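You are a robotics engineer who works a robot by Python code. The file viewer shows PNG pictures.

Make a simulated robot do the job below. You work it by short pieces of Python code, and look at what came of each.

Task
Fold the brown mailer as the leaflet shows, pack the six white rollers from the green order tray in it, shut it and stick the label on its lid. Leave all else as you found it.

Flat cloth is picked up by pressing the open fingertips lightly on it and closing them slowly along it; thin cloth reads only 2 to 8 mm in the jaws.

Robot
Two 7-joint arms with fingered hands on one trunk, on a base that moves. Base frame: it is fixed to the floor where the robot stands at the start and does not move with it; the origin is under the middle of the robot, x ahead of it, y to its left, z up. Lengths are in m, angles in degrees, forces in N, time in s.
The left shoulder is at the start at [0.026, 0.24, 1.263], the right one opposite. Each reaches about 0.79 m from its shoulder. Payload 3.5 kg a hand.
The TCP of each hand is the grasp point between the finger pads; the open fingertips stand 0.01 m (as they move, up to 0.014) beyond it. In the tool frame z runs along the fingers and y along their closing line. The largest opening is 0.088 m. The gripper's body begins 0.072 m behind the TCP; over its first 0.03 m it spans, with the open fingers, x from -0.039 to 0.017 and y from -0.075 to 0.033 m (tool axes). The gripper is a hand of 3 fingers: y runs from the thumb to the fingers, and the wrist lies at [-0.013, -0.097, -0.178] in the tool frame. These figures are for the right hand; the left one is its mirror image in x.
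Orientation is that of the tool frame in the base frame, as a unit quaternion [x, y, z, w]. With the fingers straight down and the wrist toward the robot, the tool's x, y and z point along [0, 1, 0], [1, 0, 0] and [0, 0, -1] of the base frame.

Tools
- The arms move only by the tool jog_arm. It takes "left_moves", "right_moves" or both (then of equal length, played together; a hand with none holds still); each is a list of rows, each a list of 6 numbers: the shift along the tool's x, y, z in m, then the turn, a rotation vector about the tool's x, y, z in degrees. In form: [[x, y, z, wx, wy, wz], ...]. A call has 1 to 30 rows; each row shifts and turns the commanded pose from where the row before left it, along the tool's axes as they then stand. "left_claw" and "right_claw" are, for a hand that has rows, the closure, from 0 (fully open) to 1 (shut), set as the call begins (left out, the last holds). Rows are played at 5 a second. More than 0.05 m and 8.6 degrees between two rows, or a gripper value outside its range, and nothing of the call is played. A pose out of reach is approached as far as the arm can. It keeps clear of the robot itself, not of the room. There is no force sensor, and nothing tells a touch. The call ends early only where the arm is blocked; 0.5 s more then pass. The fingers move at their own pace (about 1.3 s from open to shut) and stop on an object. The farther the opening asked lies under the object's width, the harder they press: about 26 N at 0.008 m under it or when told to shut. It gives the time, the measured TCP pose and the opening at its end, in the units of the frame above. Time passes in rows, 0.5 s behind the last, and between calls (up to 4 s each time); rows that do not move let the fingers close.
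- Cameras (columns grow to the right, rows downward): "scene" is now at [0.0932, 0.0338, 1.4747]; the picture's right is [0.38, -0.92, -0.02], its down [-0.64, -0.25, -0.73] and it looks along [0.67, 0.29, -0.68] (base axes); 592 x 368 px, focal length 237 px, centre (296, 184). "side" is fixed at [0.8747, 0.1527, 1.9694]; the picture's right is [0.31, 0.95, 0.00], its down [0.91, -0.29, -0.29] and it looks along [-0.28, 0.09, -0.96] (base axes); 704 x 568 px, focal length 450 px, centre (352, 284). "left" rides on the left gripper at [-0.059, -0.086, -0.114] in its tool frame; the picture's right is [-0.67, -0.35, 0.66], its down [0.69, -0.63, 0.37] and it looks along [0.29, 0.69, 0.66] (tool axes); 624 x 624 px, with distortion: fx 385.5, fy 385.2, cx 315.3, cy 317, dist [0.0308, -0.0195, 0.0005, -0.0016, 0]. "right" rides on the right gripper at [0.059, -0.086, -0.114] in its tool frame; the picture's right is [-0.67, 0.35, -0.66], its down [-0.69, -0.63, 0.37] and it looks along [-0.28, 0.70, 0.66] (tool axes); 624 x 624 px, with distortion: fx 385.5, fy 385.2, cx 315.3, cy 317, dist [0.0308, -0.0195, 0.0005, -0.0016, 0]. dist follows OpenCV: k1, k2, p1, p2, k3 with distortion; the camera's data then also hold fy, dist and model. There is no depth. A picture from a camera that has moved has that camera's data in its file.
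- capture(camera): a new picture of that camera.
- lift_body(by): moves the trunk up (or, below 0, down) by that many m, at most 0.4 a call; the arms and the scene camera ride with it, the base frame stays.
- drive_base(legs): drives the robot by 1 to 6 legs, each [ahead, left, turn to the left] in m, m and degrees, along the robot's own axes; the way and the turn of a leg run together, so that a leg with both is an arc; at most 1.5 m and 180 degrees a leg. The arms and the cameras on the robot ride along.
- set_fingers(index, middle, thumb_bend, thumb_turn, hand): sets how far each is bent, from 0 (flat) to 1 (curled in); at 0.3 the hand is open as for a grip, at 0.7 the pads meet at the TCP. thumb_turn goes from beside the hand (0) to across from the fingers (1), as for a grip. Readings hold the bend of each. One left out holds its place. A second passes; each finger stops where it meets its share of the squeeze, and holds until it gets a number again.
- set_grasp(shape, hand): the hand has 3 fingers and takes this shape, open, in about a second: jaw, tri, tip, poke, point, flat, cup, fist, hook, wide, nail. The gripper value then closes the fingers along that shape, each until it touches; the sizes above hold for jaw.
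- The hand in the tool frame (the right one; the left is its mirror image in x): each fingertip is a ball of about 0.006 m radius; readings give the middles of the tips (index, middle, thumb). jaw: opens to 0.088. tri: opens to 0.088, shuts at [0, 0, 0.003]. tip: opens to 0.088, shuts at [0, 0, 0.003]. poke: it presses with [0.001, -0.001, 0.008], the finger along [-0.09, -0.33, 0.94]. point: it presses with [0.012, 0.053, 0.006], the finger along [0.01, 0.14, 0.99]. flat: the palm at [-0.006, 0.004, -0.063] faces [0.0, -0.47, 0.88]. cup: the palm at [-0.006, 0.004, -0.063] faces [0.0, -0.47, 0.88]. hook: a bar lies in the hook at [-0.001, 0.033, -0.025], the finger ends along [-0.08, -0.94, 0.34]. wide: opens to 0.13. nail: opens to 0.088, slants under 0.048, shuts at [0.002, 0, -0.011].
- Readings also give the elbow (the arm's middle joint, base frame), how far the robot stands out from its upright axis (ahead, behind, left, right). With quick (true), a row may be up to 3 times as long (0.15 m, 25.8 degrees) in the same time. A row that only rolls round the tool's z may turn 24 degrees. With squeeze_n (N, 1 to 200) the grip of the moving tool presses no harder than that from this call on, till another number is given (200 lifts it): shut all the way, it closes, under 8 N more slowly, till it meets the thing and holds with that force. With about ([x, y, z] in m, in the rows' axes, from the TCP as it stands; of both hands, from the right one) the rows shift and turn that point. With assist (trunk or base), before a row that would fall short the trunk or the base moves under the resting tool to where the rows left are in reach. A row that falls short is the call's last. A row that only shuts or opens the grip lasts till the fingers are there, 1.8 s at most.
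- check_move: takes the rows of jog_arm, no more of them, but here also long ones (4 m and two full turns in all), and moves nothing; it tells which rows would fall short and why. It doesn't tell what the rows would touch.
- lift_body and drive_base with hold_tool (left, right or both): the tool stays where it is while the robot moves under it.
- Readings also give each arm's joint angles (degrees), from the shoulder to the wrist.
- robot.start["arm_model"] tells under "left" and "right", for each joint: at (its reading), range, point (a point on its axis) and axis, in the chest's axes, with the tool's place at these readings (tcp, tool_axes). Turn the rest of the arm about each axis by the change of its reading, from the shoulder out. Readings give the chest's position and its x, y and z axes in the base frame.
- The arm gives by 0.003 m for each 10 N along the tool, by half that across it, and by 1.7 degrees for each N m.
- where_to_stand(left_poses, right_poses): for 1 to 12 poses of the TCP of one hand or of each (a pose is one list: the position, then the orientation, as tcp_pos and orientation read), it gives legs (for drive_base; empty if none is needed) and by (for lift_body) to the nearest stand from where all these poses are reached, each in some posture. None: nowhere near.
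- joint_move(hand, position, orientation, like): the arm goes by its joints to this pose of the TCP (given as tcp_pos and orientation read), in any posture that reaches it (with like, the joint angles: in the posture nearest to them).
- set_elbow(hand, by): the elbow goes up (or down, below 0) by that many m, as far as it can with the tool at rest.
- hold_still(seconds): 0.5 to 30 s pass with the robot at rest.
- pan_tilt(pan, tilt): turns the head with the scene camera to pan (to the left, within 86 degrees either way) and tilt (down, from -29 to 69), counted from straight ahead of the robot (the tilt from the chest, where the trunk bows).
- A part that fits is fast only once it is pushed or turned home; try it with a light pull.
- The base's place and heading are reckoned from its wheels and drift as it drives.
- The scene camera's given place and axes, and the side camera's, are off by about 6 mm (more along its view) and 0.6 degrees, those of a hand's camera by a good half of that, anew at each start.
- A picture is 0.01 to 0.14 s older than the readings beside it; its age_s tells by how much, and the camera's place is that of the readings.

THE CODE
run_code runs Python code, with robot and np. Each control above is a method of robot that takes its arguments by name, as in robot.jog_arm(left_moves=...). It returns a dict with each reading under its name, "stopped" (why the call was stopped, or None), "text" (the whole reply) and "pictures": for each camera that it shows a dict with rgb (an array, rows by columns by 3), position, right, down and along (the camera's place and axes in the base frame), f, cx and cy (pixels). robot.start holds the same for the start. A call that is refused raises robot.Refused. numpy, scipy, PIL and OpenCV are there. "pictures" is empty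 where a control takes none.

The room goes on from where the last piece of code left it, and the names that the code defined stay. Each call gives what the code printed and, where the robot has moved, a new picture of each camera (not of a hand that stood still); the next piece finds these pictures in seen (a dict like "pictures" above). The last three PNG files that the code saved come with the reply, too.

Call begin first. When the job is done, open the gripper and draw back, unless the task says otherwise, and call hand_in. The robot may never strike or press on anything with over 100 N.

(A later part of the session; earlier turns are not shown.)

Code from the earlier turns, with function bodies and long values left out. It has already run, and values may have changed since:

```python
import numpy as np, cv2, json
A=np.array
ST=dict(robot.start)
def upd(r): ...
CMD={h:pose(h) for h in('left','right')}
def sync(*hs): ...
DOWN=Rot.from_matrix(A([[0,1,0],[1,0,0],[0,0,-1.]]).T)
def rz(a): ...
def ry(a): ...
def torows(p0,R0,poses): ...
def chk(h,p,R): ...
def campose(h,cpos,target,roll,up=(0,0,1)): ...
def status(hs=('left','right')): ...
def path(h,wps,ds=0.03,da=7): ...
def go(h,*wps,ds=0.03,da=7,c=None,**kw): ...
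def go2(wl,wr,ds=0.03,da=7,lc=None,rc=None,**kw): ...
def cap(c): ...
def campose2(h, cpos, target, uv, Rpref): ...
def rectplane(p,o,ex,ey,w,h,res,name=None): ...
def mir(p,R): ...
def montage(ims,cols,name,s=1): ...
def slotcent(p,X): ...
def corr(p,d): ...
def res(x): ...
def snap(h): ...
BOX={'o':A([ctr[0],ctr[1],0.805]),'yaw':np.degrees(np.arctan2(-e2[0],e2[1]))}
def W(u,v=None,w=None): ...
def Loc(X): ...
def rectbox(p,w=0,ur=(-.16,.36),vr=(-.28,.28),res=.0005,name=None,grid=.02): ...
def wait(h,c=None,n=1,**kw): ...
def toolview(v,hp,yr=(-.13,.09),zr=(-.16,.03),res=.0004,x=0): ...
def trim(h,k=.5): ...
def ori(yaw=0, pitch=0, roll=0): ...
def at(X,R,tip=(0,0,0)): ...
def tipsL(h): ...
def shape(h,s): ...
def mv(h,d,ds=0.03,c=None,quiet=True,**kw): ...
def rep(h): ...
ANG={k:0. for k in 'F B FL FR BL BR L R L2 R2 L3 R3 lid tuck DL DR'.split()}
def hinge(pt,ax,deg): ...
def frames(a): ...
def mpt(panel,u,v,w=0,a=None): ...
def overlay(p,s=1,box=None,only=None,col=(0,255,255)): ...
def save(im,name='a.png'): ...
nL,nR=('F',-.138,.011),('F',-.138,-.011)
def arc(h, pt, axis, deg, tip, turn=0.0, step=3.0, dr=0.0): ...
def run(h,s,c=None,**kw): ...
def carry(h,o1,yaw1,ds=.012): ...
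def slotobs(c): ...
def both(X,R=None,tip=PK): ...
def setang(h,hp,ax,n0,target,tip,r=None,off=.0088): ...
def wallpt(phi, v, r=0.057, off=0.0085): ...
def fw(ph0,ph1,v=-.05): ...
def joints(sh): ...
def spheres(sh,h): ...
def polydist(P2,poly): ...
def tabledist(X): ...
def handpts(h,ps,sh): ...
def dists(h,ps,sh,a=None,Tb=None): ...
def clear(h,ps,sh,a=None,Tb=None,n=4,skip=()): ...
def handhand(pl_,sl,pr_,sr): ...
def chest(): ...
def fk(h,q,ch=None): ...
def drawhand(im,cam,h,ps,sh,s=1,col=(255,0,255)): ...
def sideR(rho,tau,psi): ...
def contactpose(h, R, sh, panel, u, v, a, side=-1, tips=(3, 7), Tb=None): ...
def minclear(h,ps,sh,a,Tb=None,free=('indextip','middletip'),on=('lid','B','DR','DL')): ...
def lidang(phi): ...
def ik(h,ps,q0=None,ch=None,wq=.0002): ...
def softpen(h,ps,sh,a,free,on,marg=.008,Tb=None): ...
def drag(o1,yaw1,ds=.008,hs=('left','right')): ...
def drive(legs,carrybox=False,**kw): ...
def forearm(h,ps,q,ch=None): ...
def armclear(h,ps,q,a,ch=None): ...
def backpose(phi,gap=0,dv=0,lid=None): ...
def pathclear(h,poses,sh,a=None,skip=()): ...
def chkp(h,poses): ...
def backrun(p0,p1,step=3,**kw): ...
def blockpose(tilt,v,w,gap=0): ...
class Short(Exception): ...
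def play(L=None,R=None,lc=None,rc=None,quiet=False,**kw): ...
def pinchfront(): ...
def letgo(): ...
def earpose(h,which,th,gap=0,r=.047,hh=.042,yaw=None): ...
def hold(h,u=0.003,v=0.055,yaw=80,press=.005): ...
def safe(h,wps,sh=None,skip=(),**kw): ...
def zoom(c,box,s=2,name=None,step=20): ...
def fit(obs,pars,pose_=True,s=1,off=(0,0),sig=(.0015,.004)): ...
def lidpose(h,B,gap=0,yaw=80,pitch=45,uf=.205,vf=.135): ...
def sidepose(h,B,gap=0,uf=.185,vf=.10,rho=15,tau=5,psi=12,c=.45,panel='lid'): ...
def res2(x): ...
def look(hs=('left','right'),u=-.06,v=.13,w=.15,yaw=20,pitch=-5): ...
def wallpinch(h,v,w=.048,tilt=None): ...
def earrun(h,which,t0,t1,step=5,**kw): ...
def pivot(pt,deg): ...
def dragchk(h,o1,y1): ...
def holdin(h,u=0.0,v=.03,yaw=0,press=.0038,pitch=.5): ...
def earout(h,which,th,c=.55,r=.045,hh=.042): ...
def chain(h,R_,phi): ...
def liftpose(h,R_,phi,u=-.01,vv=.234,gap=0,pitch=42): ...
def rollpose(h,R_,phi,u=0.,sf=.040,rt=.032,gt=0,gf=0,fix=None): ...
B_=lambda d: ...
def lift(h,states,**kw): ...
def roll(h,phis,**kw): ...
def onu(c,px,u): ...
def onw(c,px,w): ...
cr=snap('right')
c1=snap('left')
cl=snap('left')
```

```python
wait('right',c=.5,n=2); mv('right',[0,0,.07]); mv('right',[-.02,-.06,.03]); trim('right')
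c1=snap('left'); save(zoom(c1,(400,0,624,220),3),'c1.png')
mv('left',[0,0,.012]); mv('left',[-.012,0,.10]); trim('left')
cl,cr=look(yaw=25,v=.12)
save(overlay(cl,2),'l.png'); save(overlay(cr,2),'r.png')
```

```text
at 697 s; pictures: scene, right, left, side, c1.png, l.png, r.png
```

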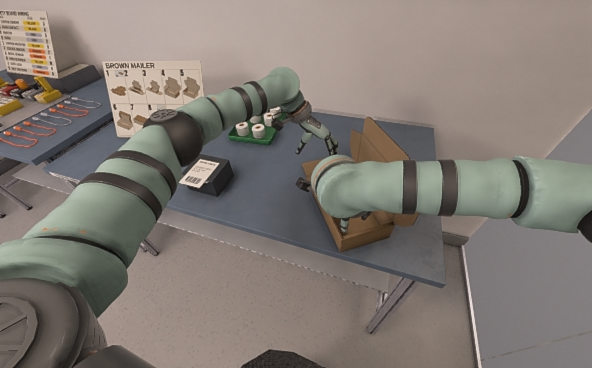

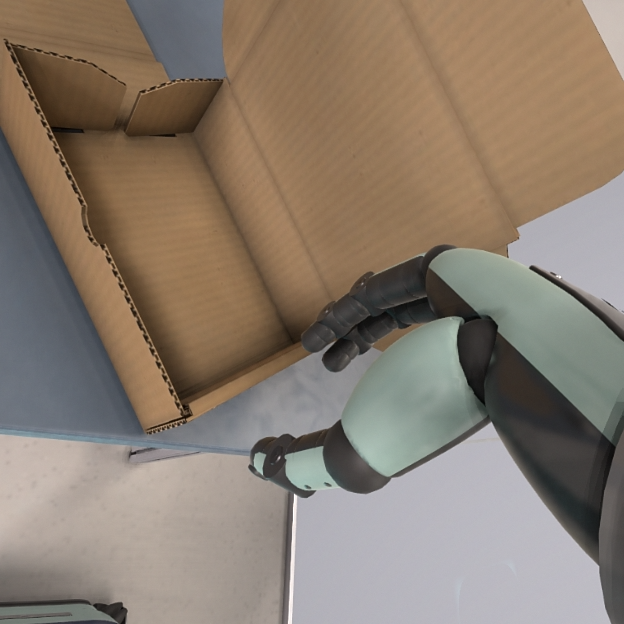

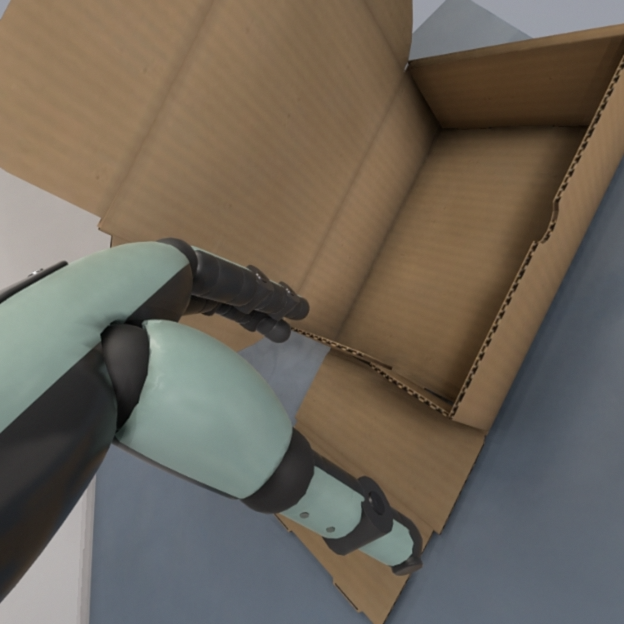

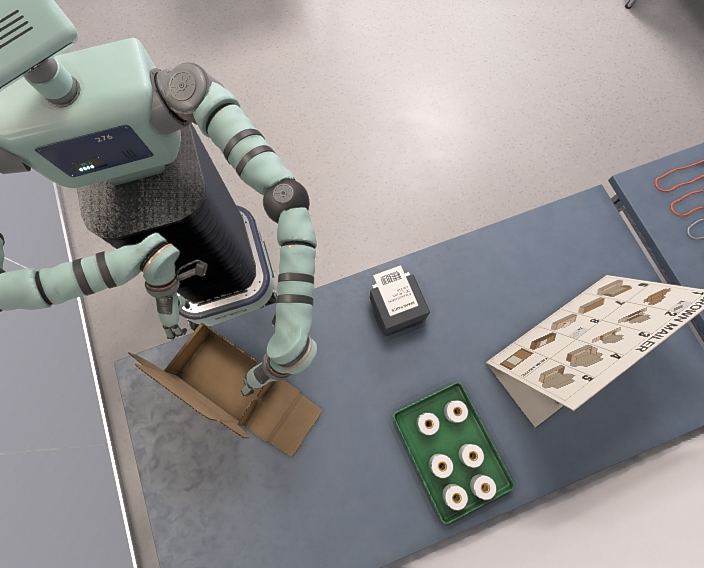

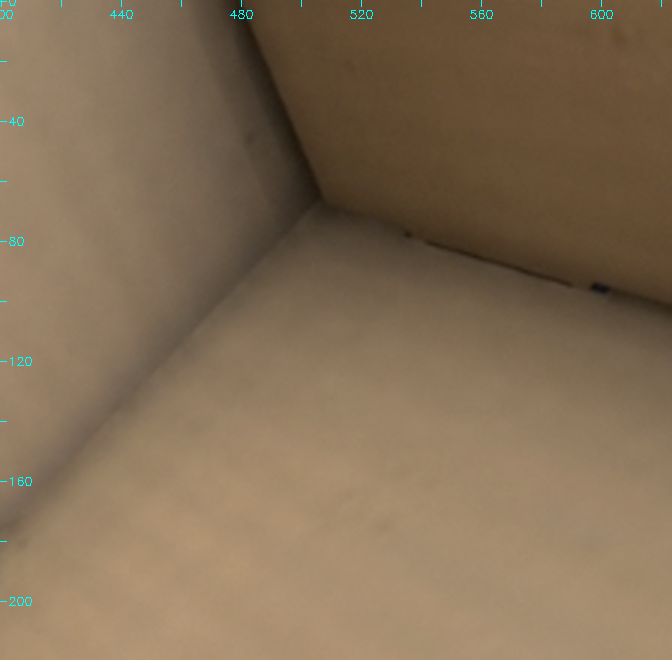

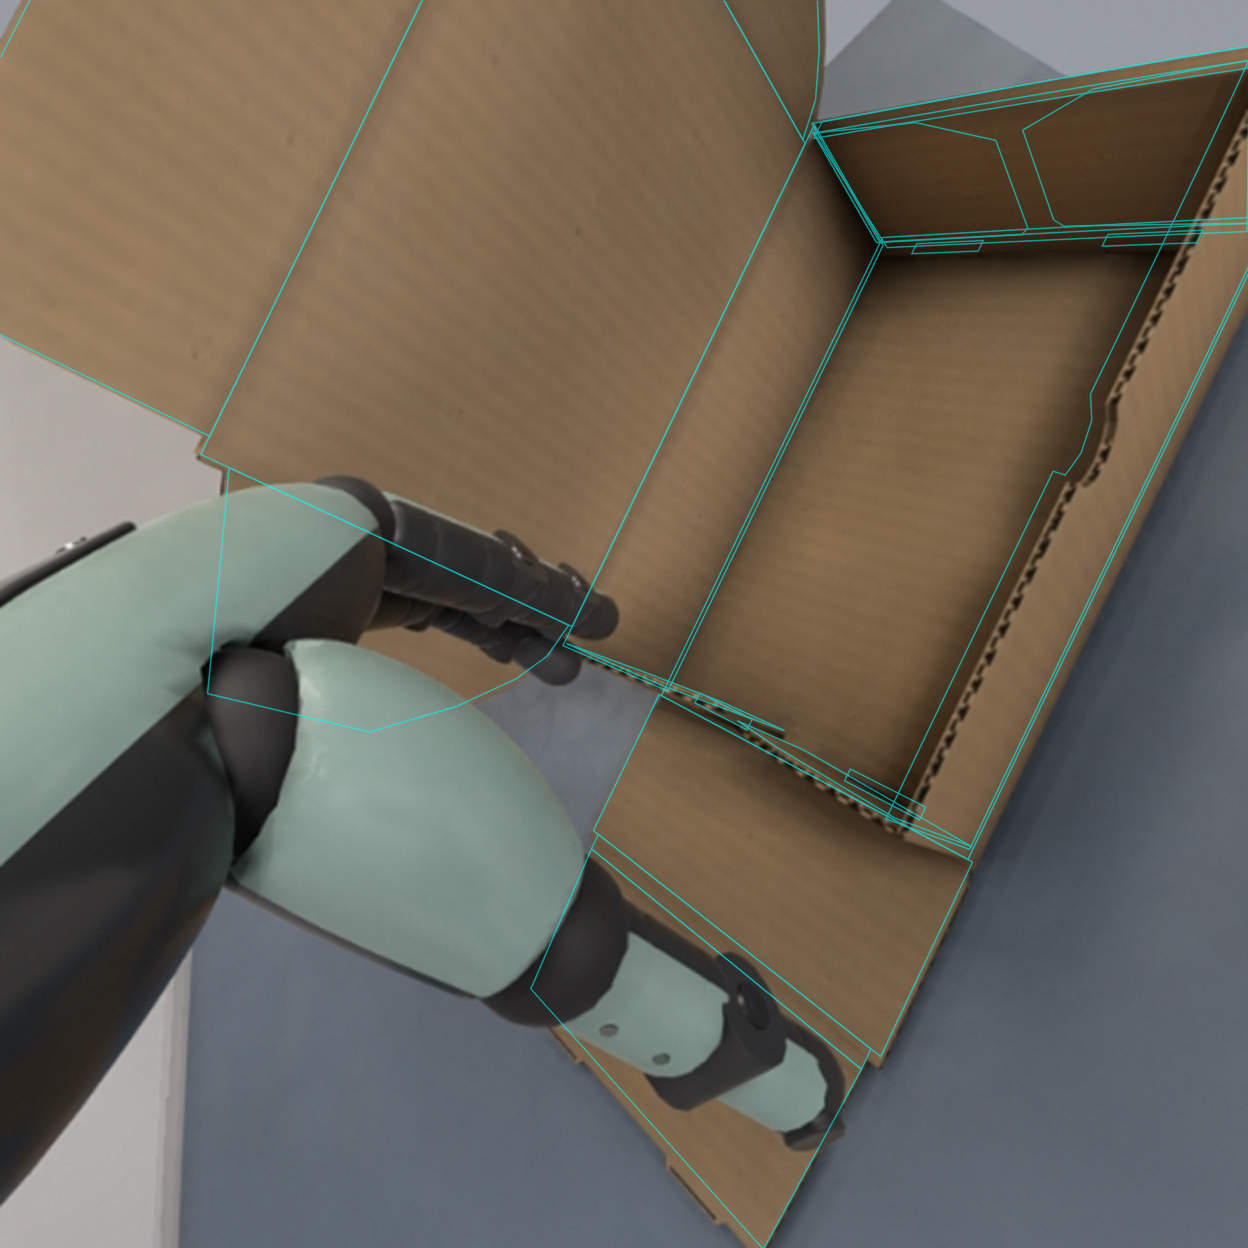

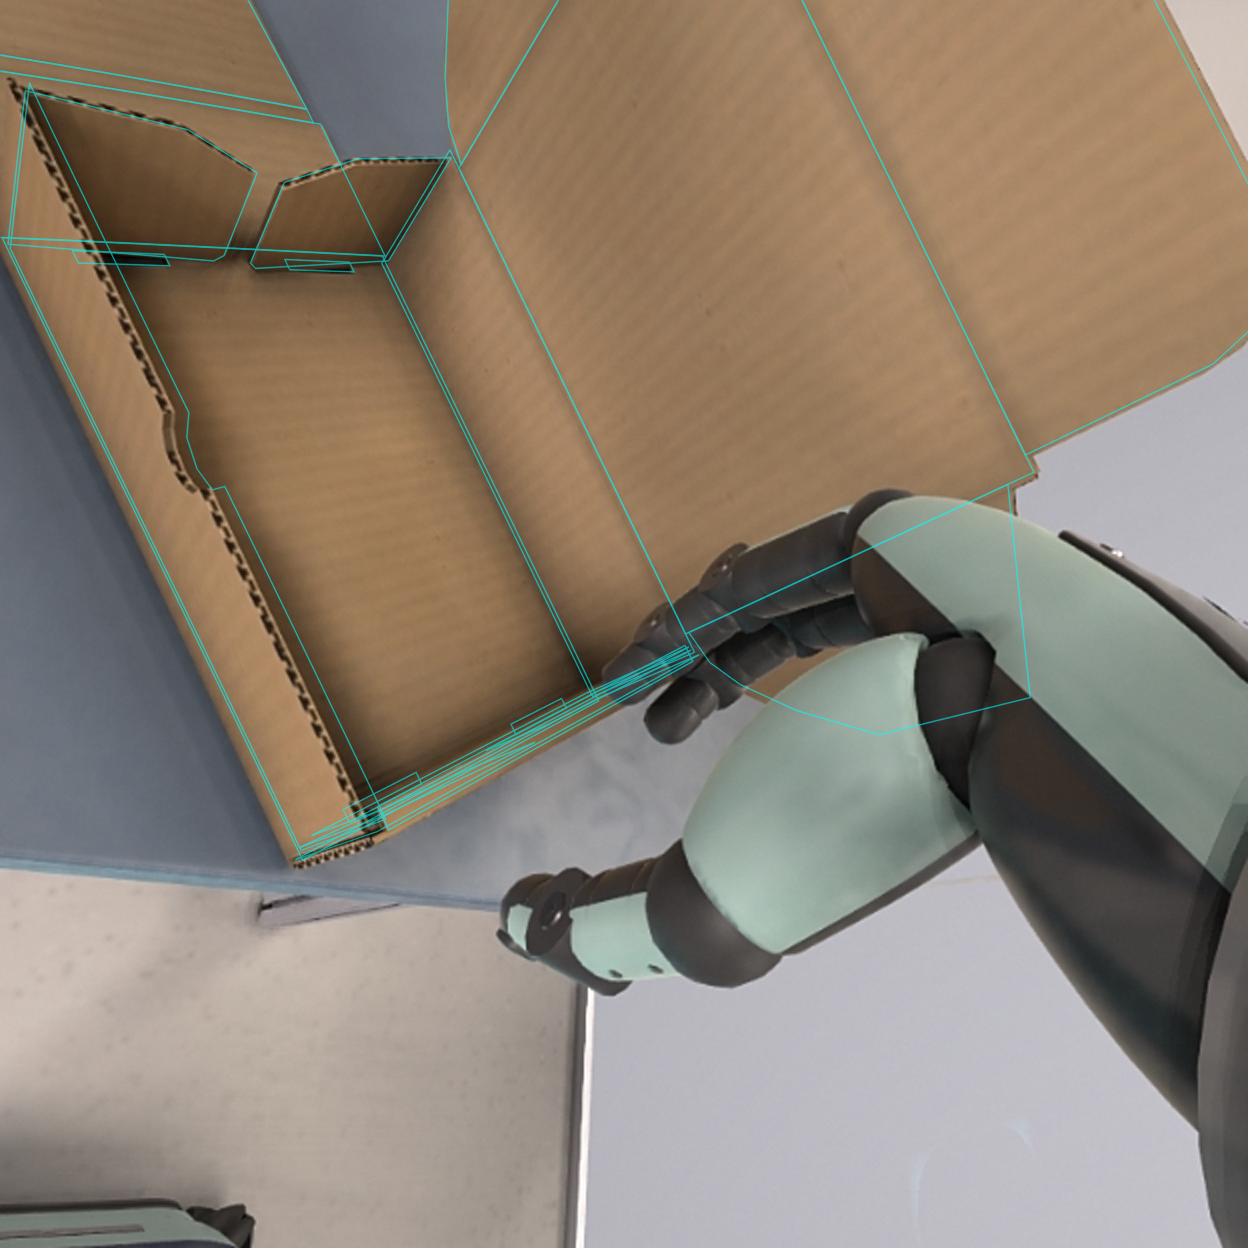

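```python
obs=[(cl,nL,(1069,484)),(cl,('F',-.138,.11),(899,828)),(cl,('L',-.0725,.18),(880,1064)),(cl,('lid',.277,.102),(198,457)),(cl,('B',.139,-.11),(815,123)),
(cr,('BL',.121,.177),(281,186)),(cr,('FL',-.121,.177),(252,172)),(cr,nR,(210,490)),(cr,('F',-.138,.11),(14,80)),(cr,('R',-.0725,-.113,-.001),(294,863)),(cr,('lid',.277,-.102),(1038,473)),(cr,('B',.139,.11),(452,153))]
fit(obs,['F','B','FL','BL'],s=2)
go2([CMD['left'][0]+A([-.08,0,.03])],[CMD['right'][0]+A([-.06,-.12,.03])],quiet=True)
drive([[0,.12,0]])
def wallpinch(h,v,w=.048,tilt=None,yaw=0):
    X=mpt('F',-.071-w,v,-.00125); t=(90-ANG['F']) if tilt is None else tilt
    return at(X,ori(yaw,t))
PL=wallpinch('left',.08,yaw=-12,tilt=2); PR=wallpinch('right',-.08,yaw=12,tilt=2)
print(handhand(PL,1.,PR,1.),clear('left',PL,.55),clear('right',PR,.55))
up=lambda p,d=.07:(p[0]+A([0,0,d]),p[1])
def carried(ps,o1,y1):
    return (A([o1[0],o1[1],BOX['o'][2]])+rz(y1).apply(Loc(ps[0])),rz(y1-BOX['yaw'])*ps[1])
def chk2(sl,sr):
    return robot.check_move(left_moves=torows(*CMD['left'],sl),right_moves=torows(*CMD['right'],sr))['text'][:600]
T_=[(BOX['o'][:2]+(A([.66,-.03])-BOX['o'][:2])*t,BOX['yaw']+(53-BOX['yaw'])*t) for t in np.linspace(.1,1,10)]
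print(chk2([up(PL),PL]+[carried(PL,*t) for t in T_],[up(PR),PR]+[carried(PR,*t) for t in T_])); T_=-.0025
```

```text
box [ 0.6617 -0.1204  0.8025] -51.17 {'F': '88.1±0.5', 'B': '89.7±0.5', 'FL': '94.2±0.9', 'BL': '95.8±0.8'} res [-0.  -2.4 -0.7  1.9  0.2 -0.8  0.1  0.   0.7  1.2  1.8 -1.1  0.7 -0.3 -0.2 -0.3 -0.1  0.8 -0.3  1.3 -0.9 -0.  -1.  -0.9]
  cam [-0.  -0.8  0.2] [-0.05  0.09 -0.04]
  cam [-0.8 -0.4  0.1] [ 0.07 -0.07  0.09]
base [ 0.0903 -0.0774 -0.1   ] None
cam/cam:40 middle-FL:17 indextip-F:17 middletip-FL:17 thumbtip-F:19 middletip-R3:15 middle-R3:16 middle-R2:17 indextip-F:17
every row is in reach
left fingertips at the last pose, as now bent (base frame): [[0.594, -0.011, 0.848], [0.584, -0.001, 0.846], [0.515, -0.073, 0.845]]
right fingertips at the last pose, as now bent (base frame): [[0.687, -0.109, 0.846], [0.7, -0.114, 0.847], [0.668, -0.162, 0.845]]
at 701 s; pictures: scene, right, left, side
```

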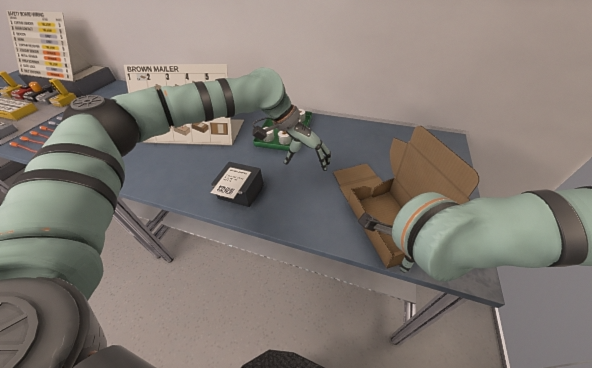

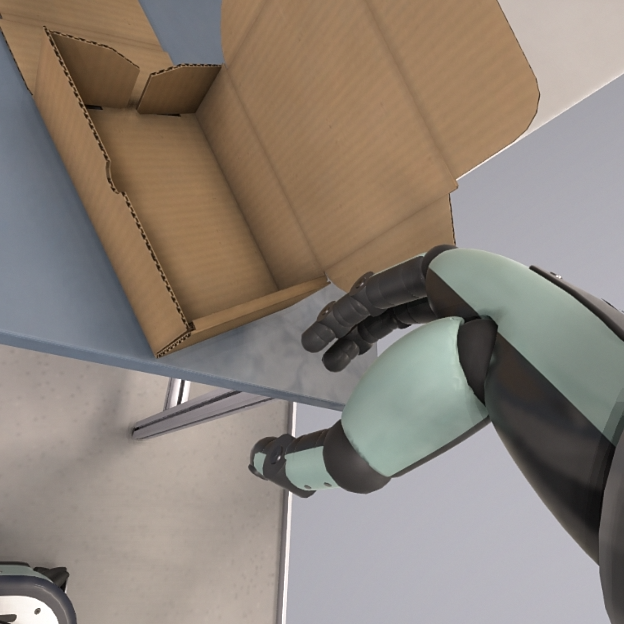

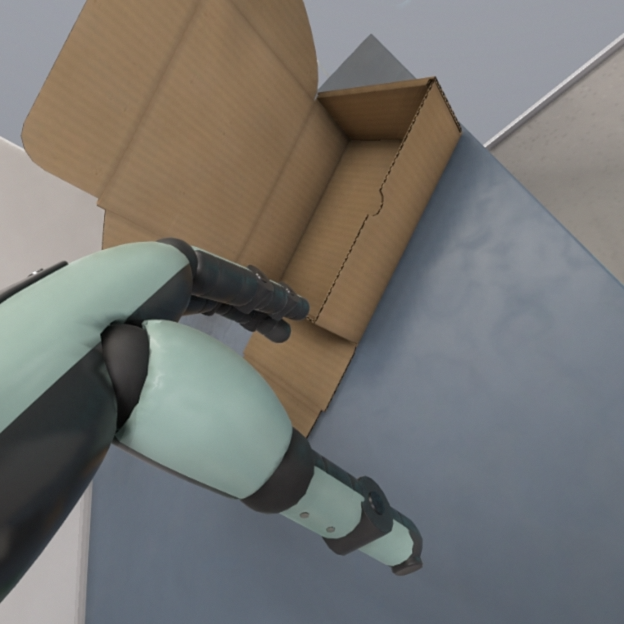

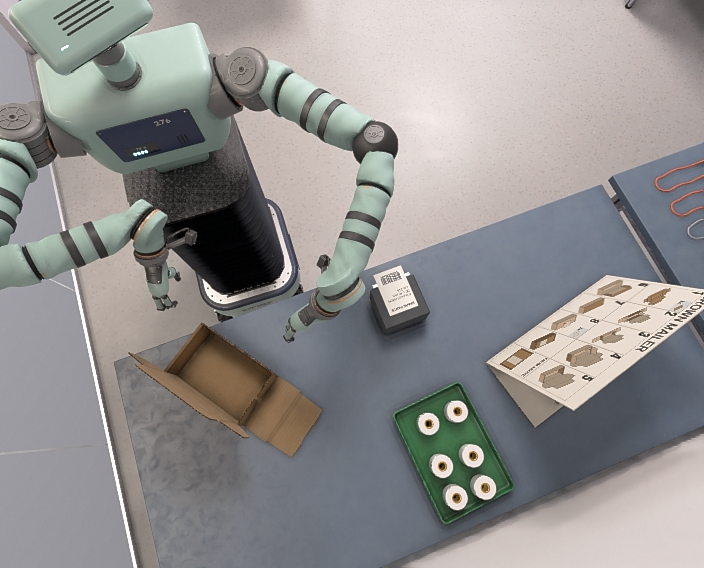

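```python
go2([up(PL)],[up(PR)],lc=.55,rc=.55,quiet=True); trim('left'); trim('right')
cl=snap('left'); cr=snap('right'); save(overlay(cl,2),'l.png'); save(overlay(cr,2),'r.png')
```

```text
at 704 s; pictures: scene, right, left, side, l.png, r.png
```

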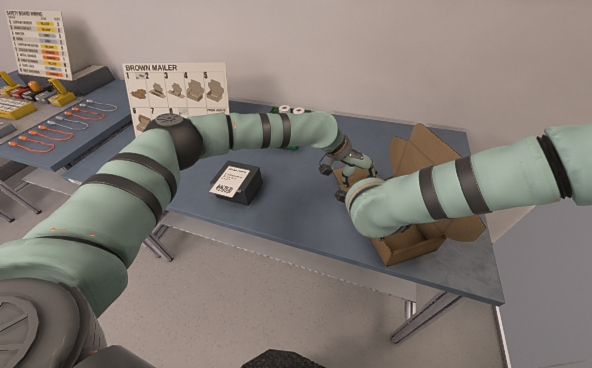

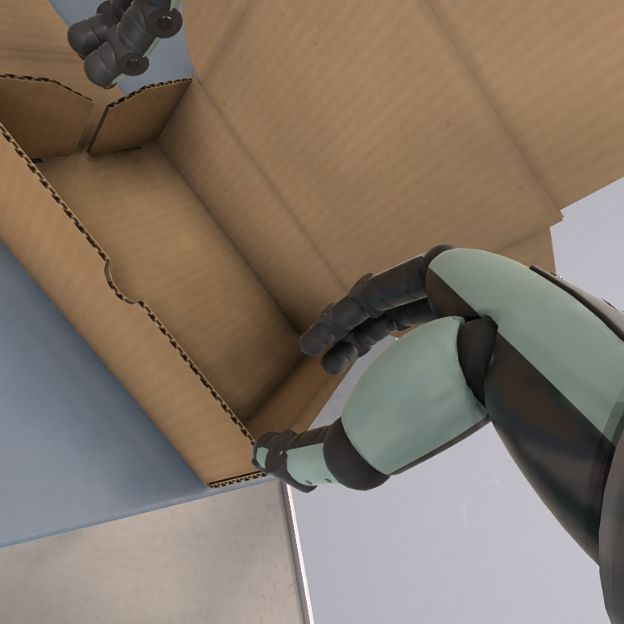

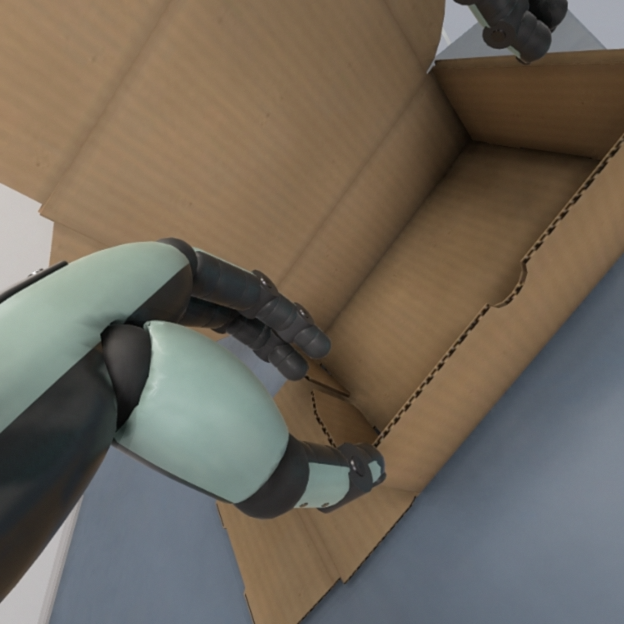

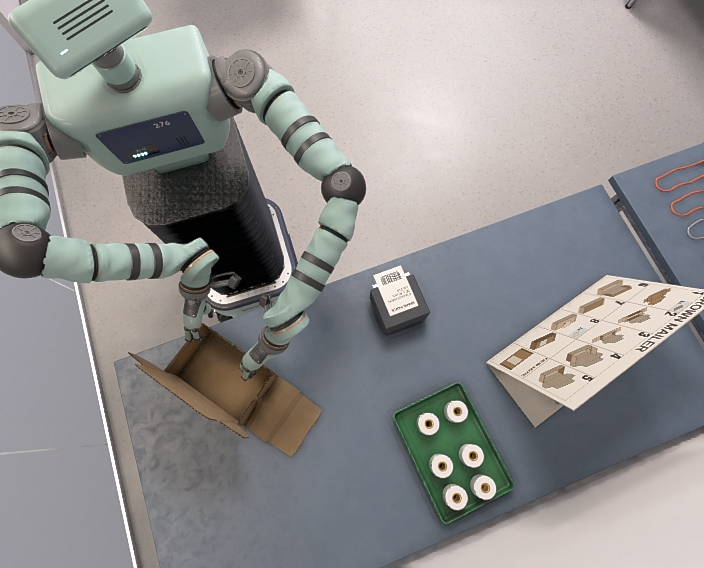

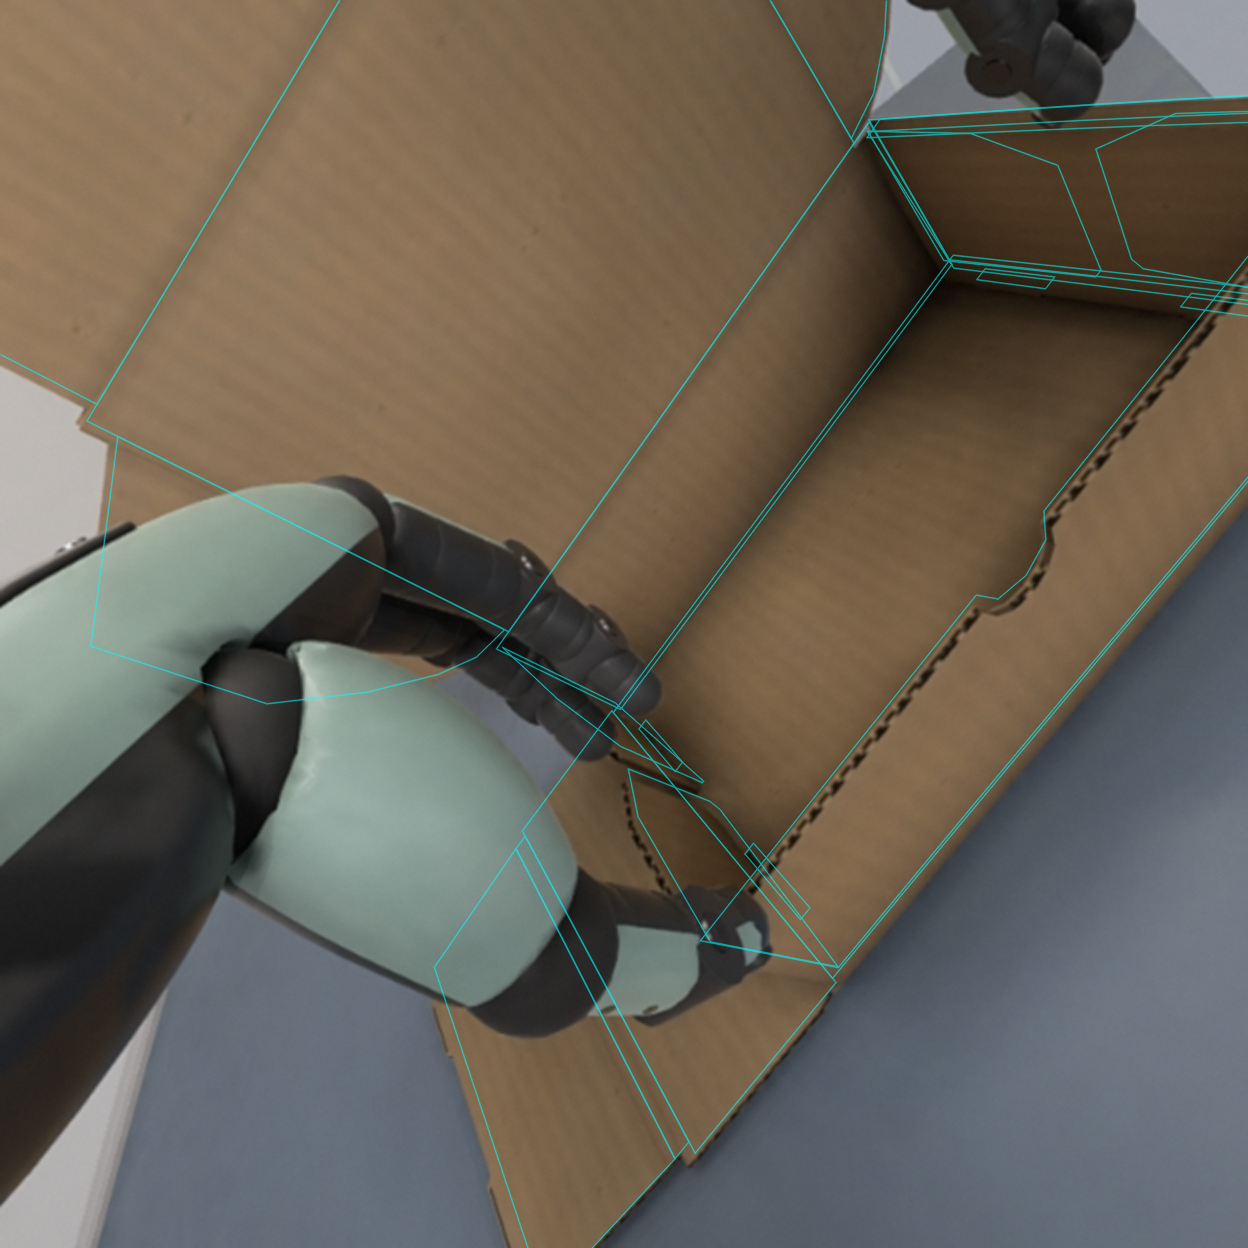

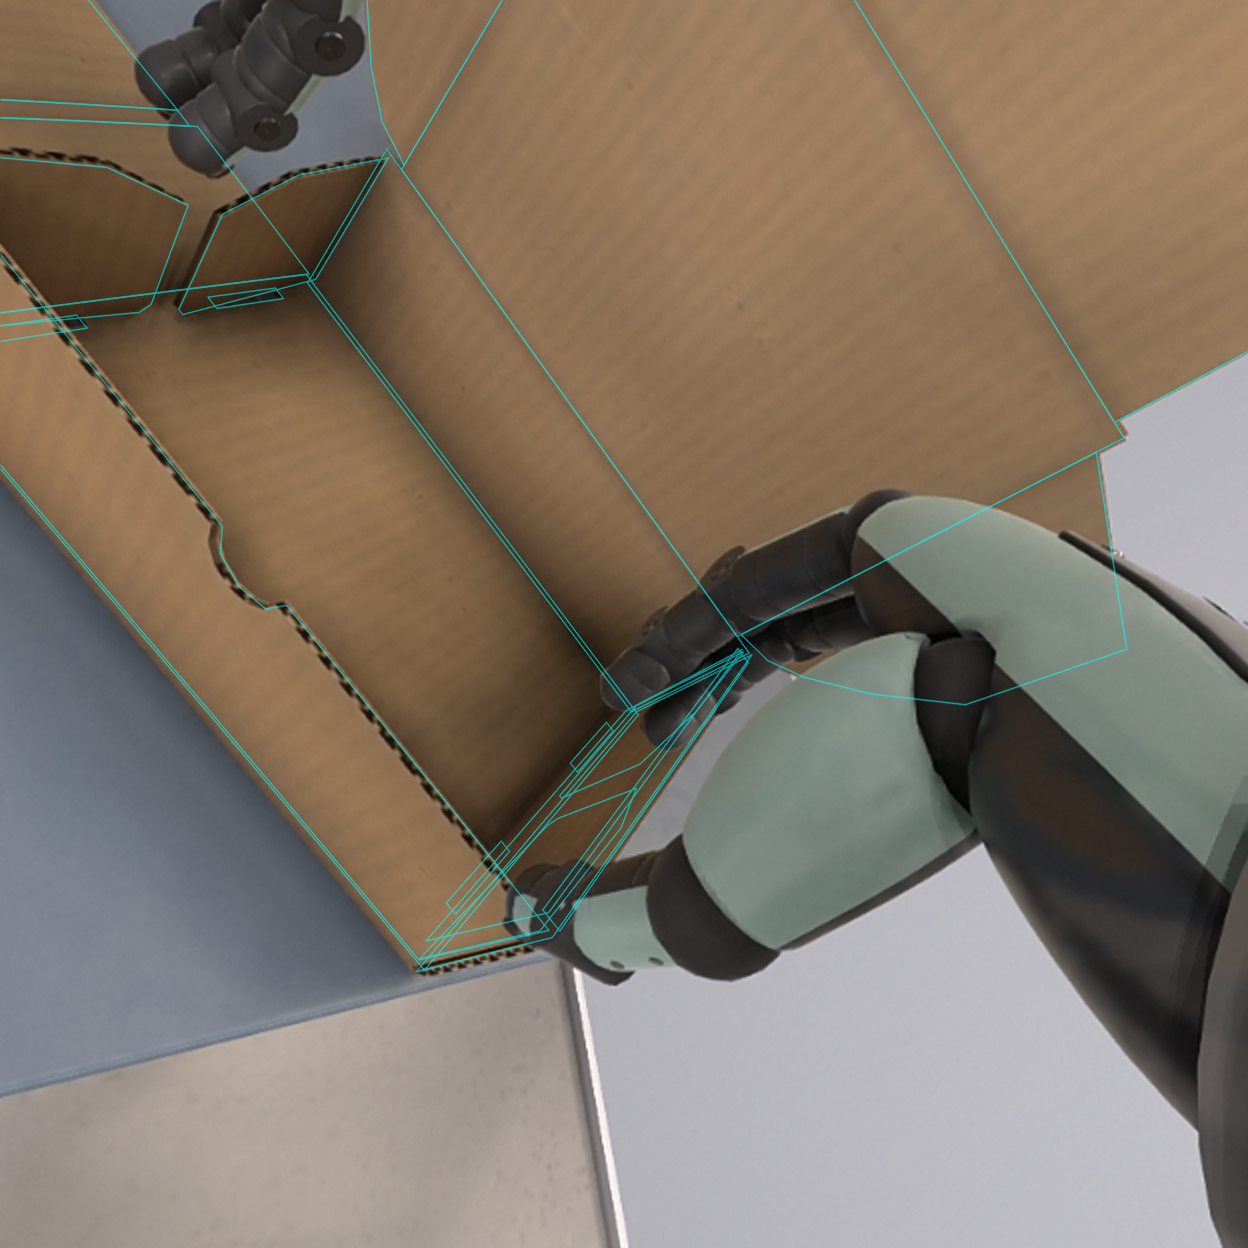

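```python
go2([PL],[PR],ds=.015,quiet=True)
play([CMD['left']]*3,[CMD['right']]*3,1,1,squeeze_n=12,quiet=True); rep('left'); rep('right')
drag([.657,-.03],53)
play([CMD['left']]*3,[CMD['right']]*3,.5,.5,quiet=True)
go2([up(CMD['left'],.08)],[up(CMD['right'],.08)],quiet=True); trim('left'); trim('right')
cl=snap('left'); cr=snap('right'); save(overlay(cl,2),'l.png'); save(overlay(cr,2),'r.png')
```

```text
l cmd [-72.6  80.   46.8] err [-0.  -0.2 -0.3] tips [[-68.4, 74.0, 43.3], [-68.1, 88.6, 42.9], [-78.2, 81.2, 44.1]] bend [0.71, 0.71, 0.69, 1.0]
r cmd [-72.6 -80.   46.8] err [ 0.9 -1.8 -0.5] tips [[-71.3, -73.5, 43.2], [-69.0, -90.1, 45.5], [-81.9, -81.9, 43.5]] bend [0.69, 0.72, 0.69, 1.0]
left p [ 0.55   -0.0396  0.8492] err mm [ 0.6  0.3 -0.1] rot [ 0.1 -0.  -0.1] w 0.0 J [52.5, 14.4, -58.6, 95.4, 77.2, -157.2, 172.4]
right p [ 0.6768 -0.1368  0.8497] err mm [-0.4 -0.7  0.4] rot [ 0.2  0.4 -0.1] w 0.0 J [101.5, 27.4, -135.2, 64.3, 15.7, 25.7, 83.2]
STOPPED: None ["left hand out of reach, approached as far as the arm can: row 3 (row 3: the arm would meet the robot's body; short by 0.005 m and 0.0 degrees)"]
left p [ 0.5499 -0.0401  0.9262] err mm [ 0.5 -0.2 -3.1] rot [ 0.3  0.  -0.2] w 0.043 J [37.2, -11.0, -28.1, 100.5, 38.8, -165.4, 135.8]
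right p [ 0.6774 -0.1368  0.9283] err mm [ 0.2 -0.7 -1. ] rot [0.3 0.3 0. ] w 0.0421 J [112.0, 32.1, -136.2, 72.0, 10.0, 28.0, 91.4]
Traceback (most recent call last):
  File "code130", line 5, in <module>
    go2([up(CMD['left'],.08)],[up(CMD['right'],.08)],quiet=True); trim('left'); trim('right')
    ~~~^^^^^^^^^^^^^^^^^^^^^^^^^^^^^^^^^^^^^^^^^^^^^^^^^^^^^^^^^
  File "code5", line 45, in go2
    return play(out['left'],out['right'],lc,rc,**kw)
  File "code61", line 18, in play
    print('STOPPED:',r['stopped'],[l for l in r['text'].split('\n') if 'short' in l or 'block' in l]); status(list(seq)); sync(*seq); raise Short()
                                                                                                                                      ^^^^^^^^^^^^^
Short
at 722 s; pictures: scene, right, left, side
```

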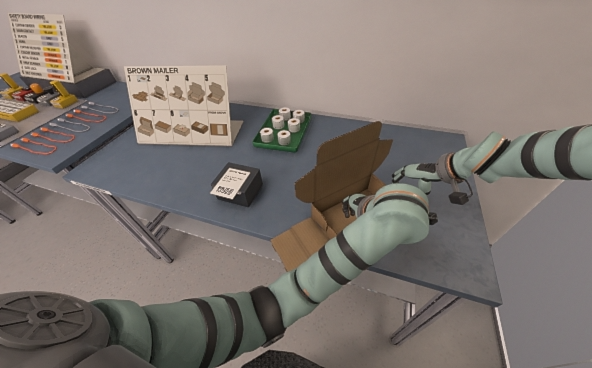

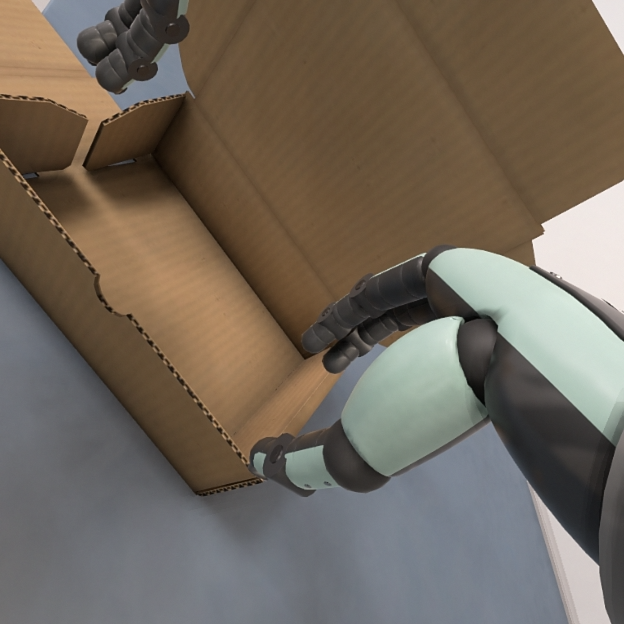

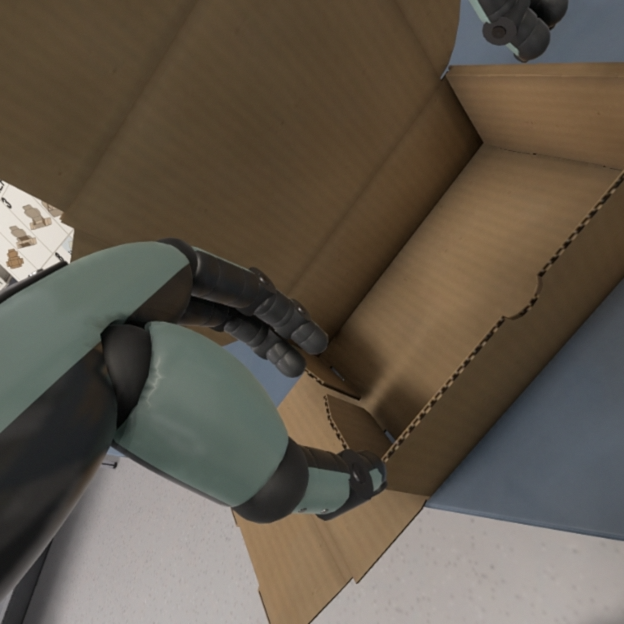

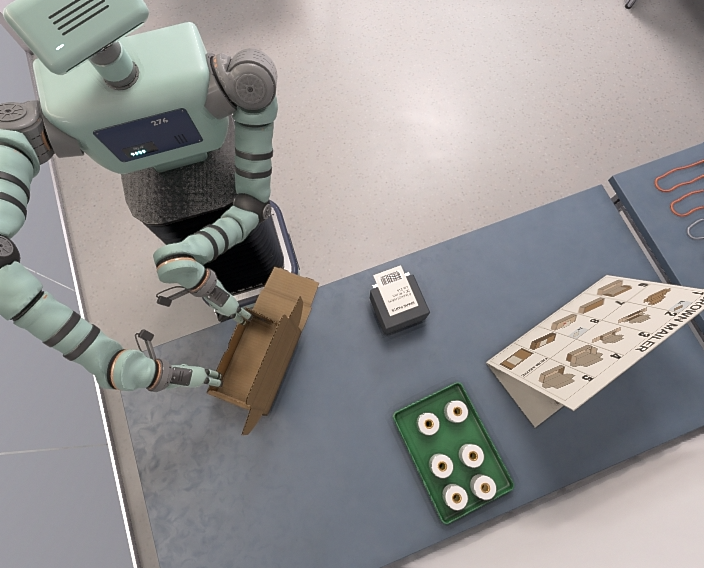

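```python
safe('left',[at([-.06,.17,.16],ori(-45,0))],.5,quiet=True)
safe('right',[at([-.12,-.06,.17],ori(-10,0))],.5,quiet=True)
drive([[0,.12,0]])
safe('left',[at([-.05,.15,.15],ori(-35,-5))],.5,quiet=True); trim('left')
safe('right',[at([-.06,-.10,.15],ori(10,-5))],.5,quiet=True); trim('right')
status()
cl=snap('left'); cr=snap('right'); save(overlay(cl,2),'l.png'); save(overlay(cr,2),'r.png')
```

```text
clear thumbtip-F:59 at 0/5
clear indextip-F:63 at 0/4
base [0.0874 0.038  0.1   ] None
clear middle-DL:29 at 1/5
left hand would fall short: row 1, 2, 3, 4, 5 (row 1: the arm would meet the robot's body; short by 0.013 m and 1.0 degrees; another posture of the arm reaches the last pose; with assist the robot looks for a place from which the rows are in reach)
Traceback (most recent call last):
  File "code131", line 4, in <module>
    safe('left',[at([-.05,.15,.15],ori(-35,-5))],.5,quiet=True); trim('left')
    ~~~~^^^^^^^^^^^^^^^^^^^^^^^^^^^^^^^^^^^^^^^^^^^^^^^^^^^^^^^
  File "code66", line 5, in safe
    if not t.startswith('every'): print(t); raise Short()
                                            ^^^^^^^^^^^^^
Short
at 726 s; pictures: scene, right, left, side
```

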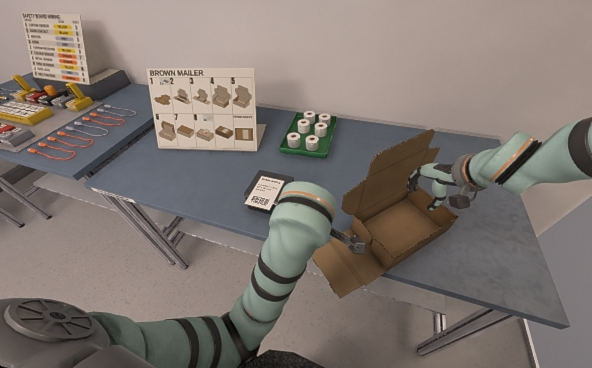

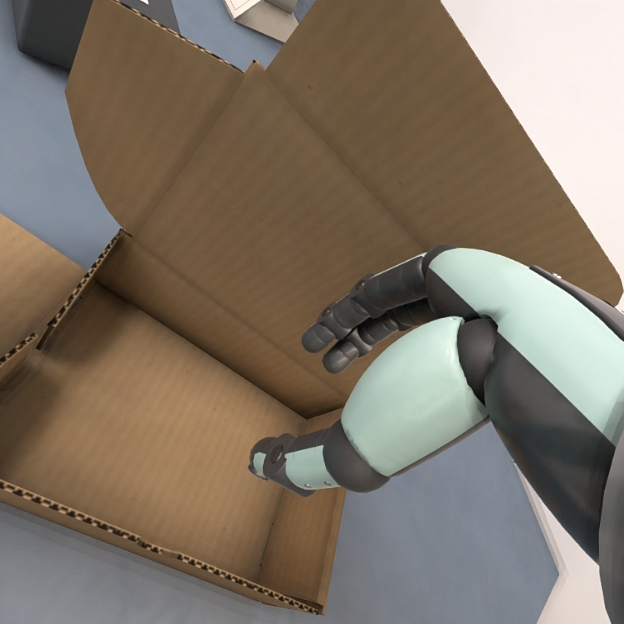

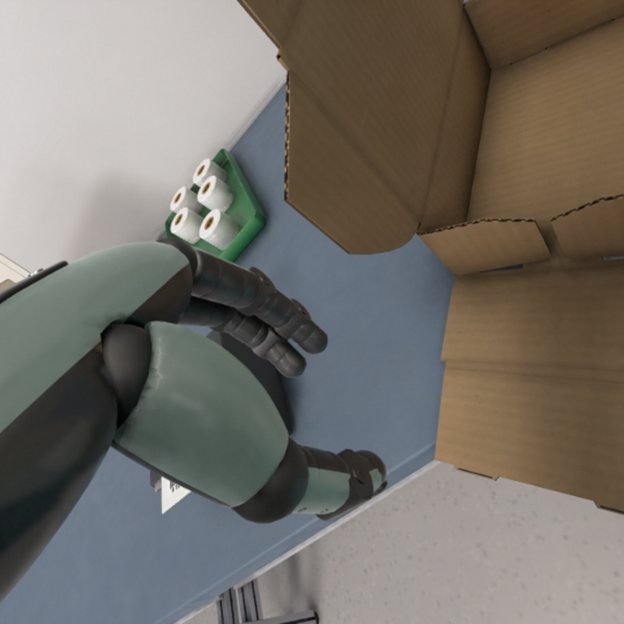

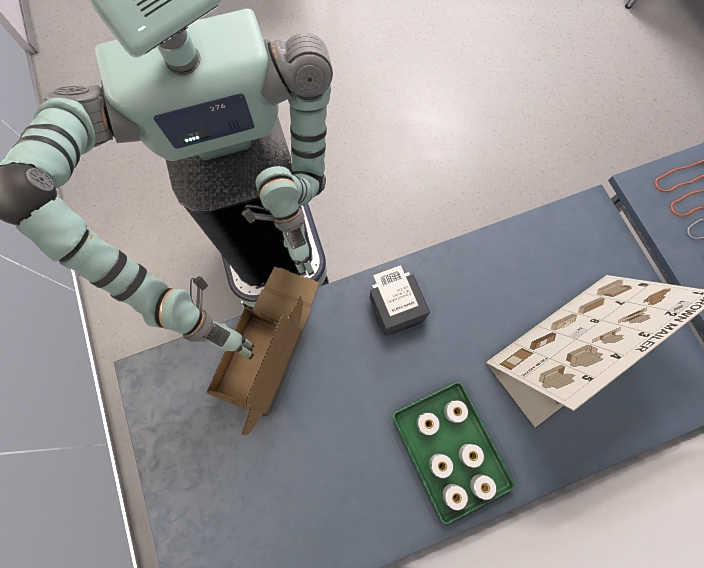

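```python
print(ST['left_joint angles'],ST['left_elbow'])
r=upd(robot.set_elbow(hand='left',by=.15)); print(r['text'][:300]); sync('left')
print(ST['left_joint angles'],ST['left_elbow'])
safe('left',[at([-.05,.15,.15],ori(-35,-5))],.5,quiet=True); trim('left')
safe('right',[at([-.06,-.10,.15],ori(10,-5))],.5,quiet=True); trim('right')
status()
cl=snap('left'); cr=snap('right'); save(overlay(cl,2),'l.png'); save(overlay(cr,2),'r.png')
```

```text
[24.0, -6.5, -21.6, 133.7, 51.6, -165.4, 95.8] [0.2439, 0.2264, 0.905]
t: 726.8
left_tcp_pos: [0.4841, 0.1439, 0.9612]
left_orientation: [0.655, 0.756, 0.002, 0.001]
left_grip_width: 0.043
left_shape: jaw
left_bend: [0.5, 0.5, 0.52, 1.0]
left_fingertips: [[-0.0047, 0.0275, 0.0031], [0.0103, 0.0285, 0.0024], [0.0015, -0.0286, 0.0018]]
left_joint angles: [24.0, -6.6, -21
[24.0, -6.6, -21.6, 133.7, 51.6, -165.4, 95.8] [0.2436, 0.2303, 0.9037]
clear middle-DL:29 at 1/5
left hand would fall short: row 1, 2, 3, 4, 5 (row 1: the arm would meet the robot's body; short by 0.013 m and 1.0 degrees; another posture of the arm reaches the last pose; with assist the robot looks for a place from which the rows are in reach)
Traceback (most recent call last):
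  File "code132", line 4, in <module>
    safe('left',[at([-.05,.15,.15],ori(-35,-5))],.5,quiet=True); trim('left')
    ~~~~^^^^^^^^^^^^^^^^^^^^^^^^^^^^^^^^^^^^^^^^^^^^^^^^^^^^^^^
  File "code66", line 5, in safe
    if not t.startswith('every'): print(t); raise Short()
                                            ^^^^^^^^^^^^^
Short
at 727 s; pictures: scene, side
```

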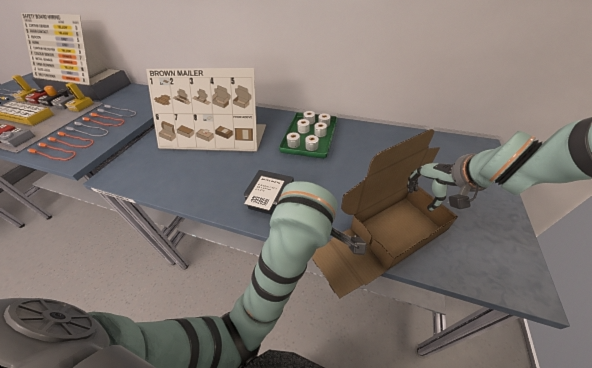

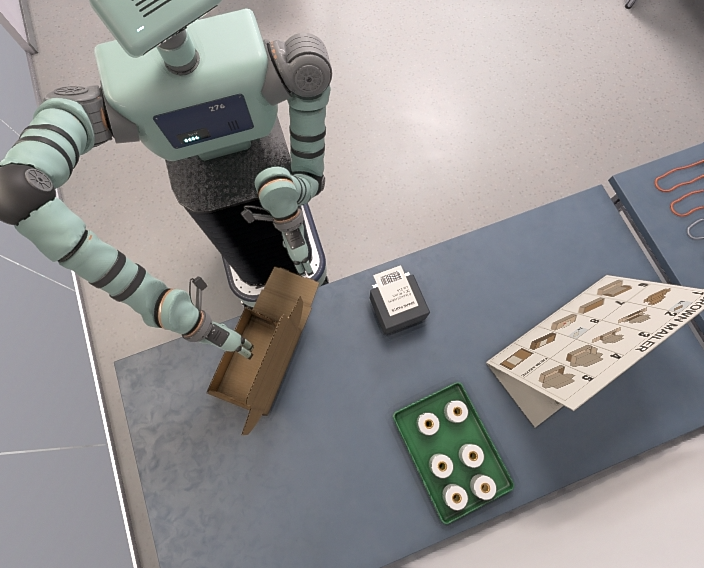

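```python
tgt=(A([.47,.16,.97]),rz(-30)*ry(-30)*DOWN)
safe('left',[tgt],.5,quiet=True)
print(ST['left_joint angles'],ST['left_elbow'])
r=upd(robot.set_elbow(hand='left',by=.12)); sync('left')
print(ST['left_joint angles'],ST['left_elbow'])
safe('left',[at([-.05,.15,.15],ori(-45,0))],.5,quiet=True); trim('left')
safe('right',[at([-.06,-.10,.15],ori(10,-5))],.5,quiet=True); trim('right')
status()
cl=snap('left'); cr=snap('right'); save(overlay(cl,2),'l.png'); save(overlay(cr,2),'r.png')
```

```text
clear index-DL:50 at 0/7
left hand would fall short: row 4, 5, 6, 7 (row 4: joint 4 at its end (1 is at the shoulder); short by 0.003 m and 6.0 degrees; the last pose is in reach with the trunk moved by 0.05 m; with assist the robot looks for a place from which the rows are in reach)
Traceback (most recent call last):
  File "code133", line 2, in <module>
    safe('left',[tgt],.5,quiet=True)
    ~~~~^^^^^^^^^^^^^^^^^^^^^^^^^^^^
  File "code66", line 5, in safe
    if not t.startswith('every'): print(t); raise Short()
                                            ^^^^^^^^^^^^^
Short
at 727 s; pictures: scene, side
```

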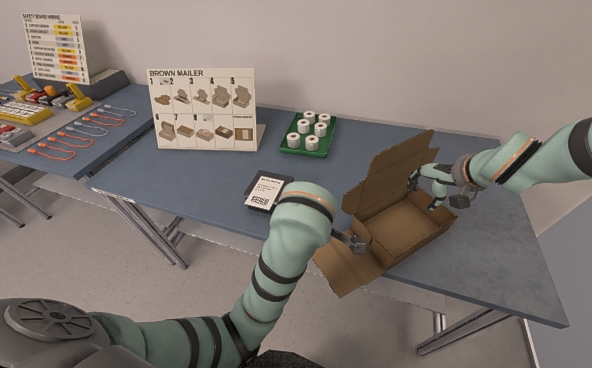

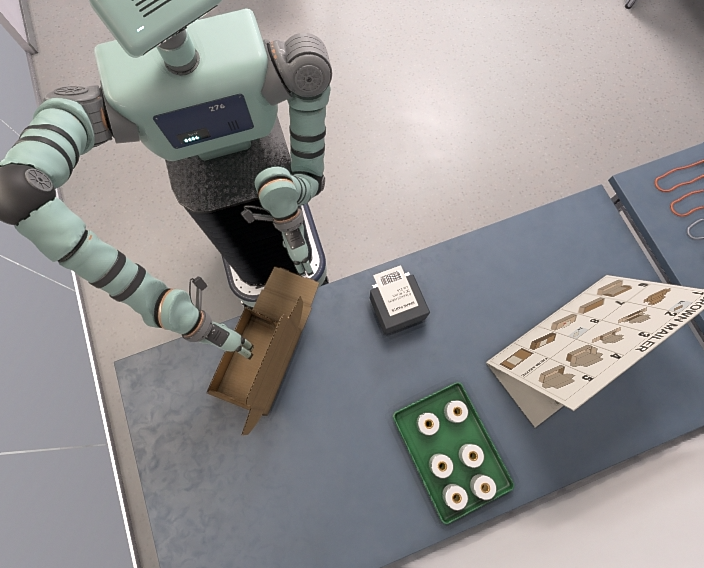

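```python
for P_,yw,pt in(([.49,.16,.93],-35,0),([.49,.16,.93],-35,15),([.48,.14,.90],-37,25),([.49,.17,.94],-50,10)):
    tgt=(A(P_),rz(yw)*ry(-pt)*DOWN); s=path('left',[tgt]); t=chkp('left',s); print(P_,yw,pt,pathclear('left',s,.5),t[:150])
    if t.startswith('every'): best=tgt
go('left',best,quiet=True); print(ST['left_joint angles'],ST['left_elbow'])
r=upd(robot.set_elbow(hand='left',by=.12)); sync('left')
print(ST['left_joint angles'],ST['left_elbow'])
```

```text
[0.49, 0.16, 0.93] -35 0 middle-DL:37 at 6/7 every row is in reach
[0.49, 0.16, 0.93] -35 15 index-DL:45 at 0/7 every row is in reach
[0.48, 0.14, 0.9] -37 25 index-DL:45 at 0/8 every row is in reach
[0.49, 0.17, 0.94] -50 10 index-DL:45 at 1/9 every row is in reach
[19.7, 32.4, -12.6, 132.3, 79.2, -98.0, 26.9] [0.2364, 0.4301, 0.9354]
[32.9, 60.3, -35.1, 133.1, 71.9, -66.7, 35.8] [0.2725, 0.52, 1.0506]
at 731 s; pictures: scene, left, side
```

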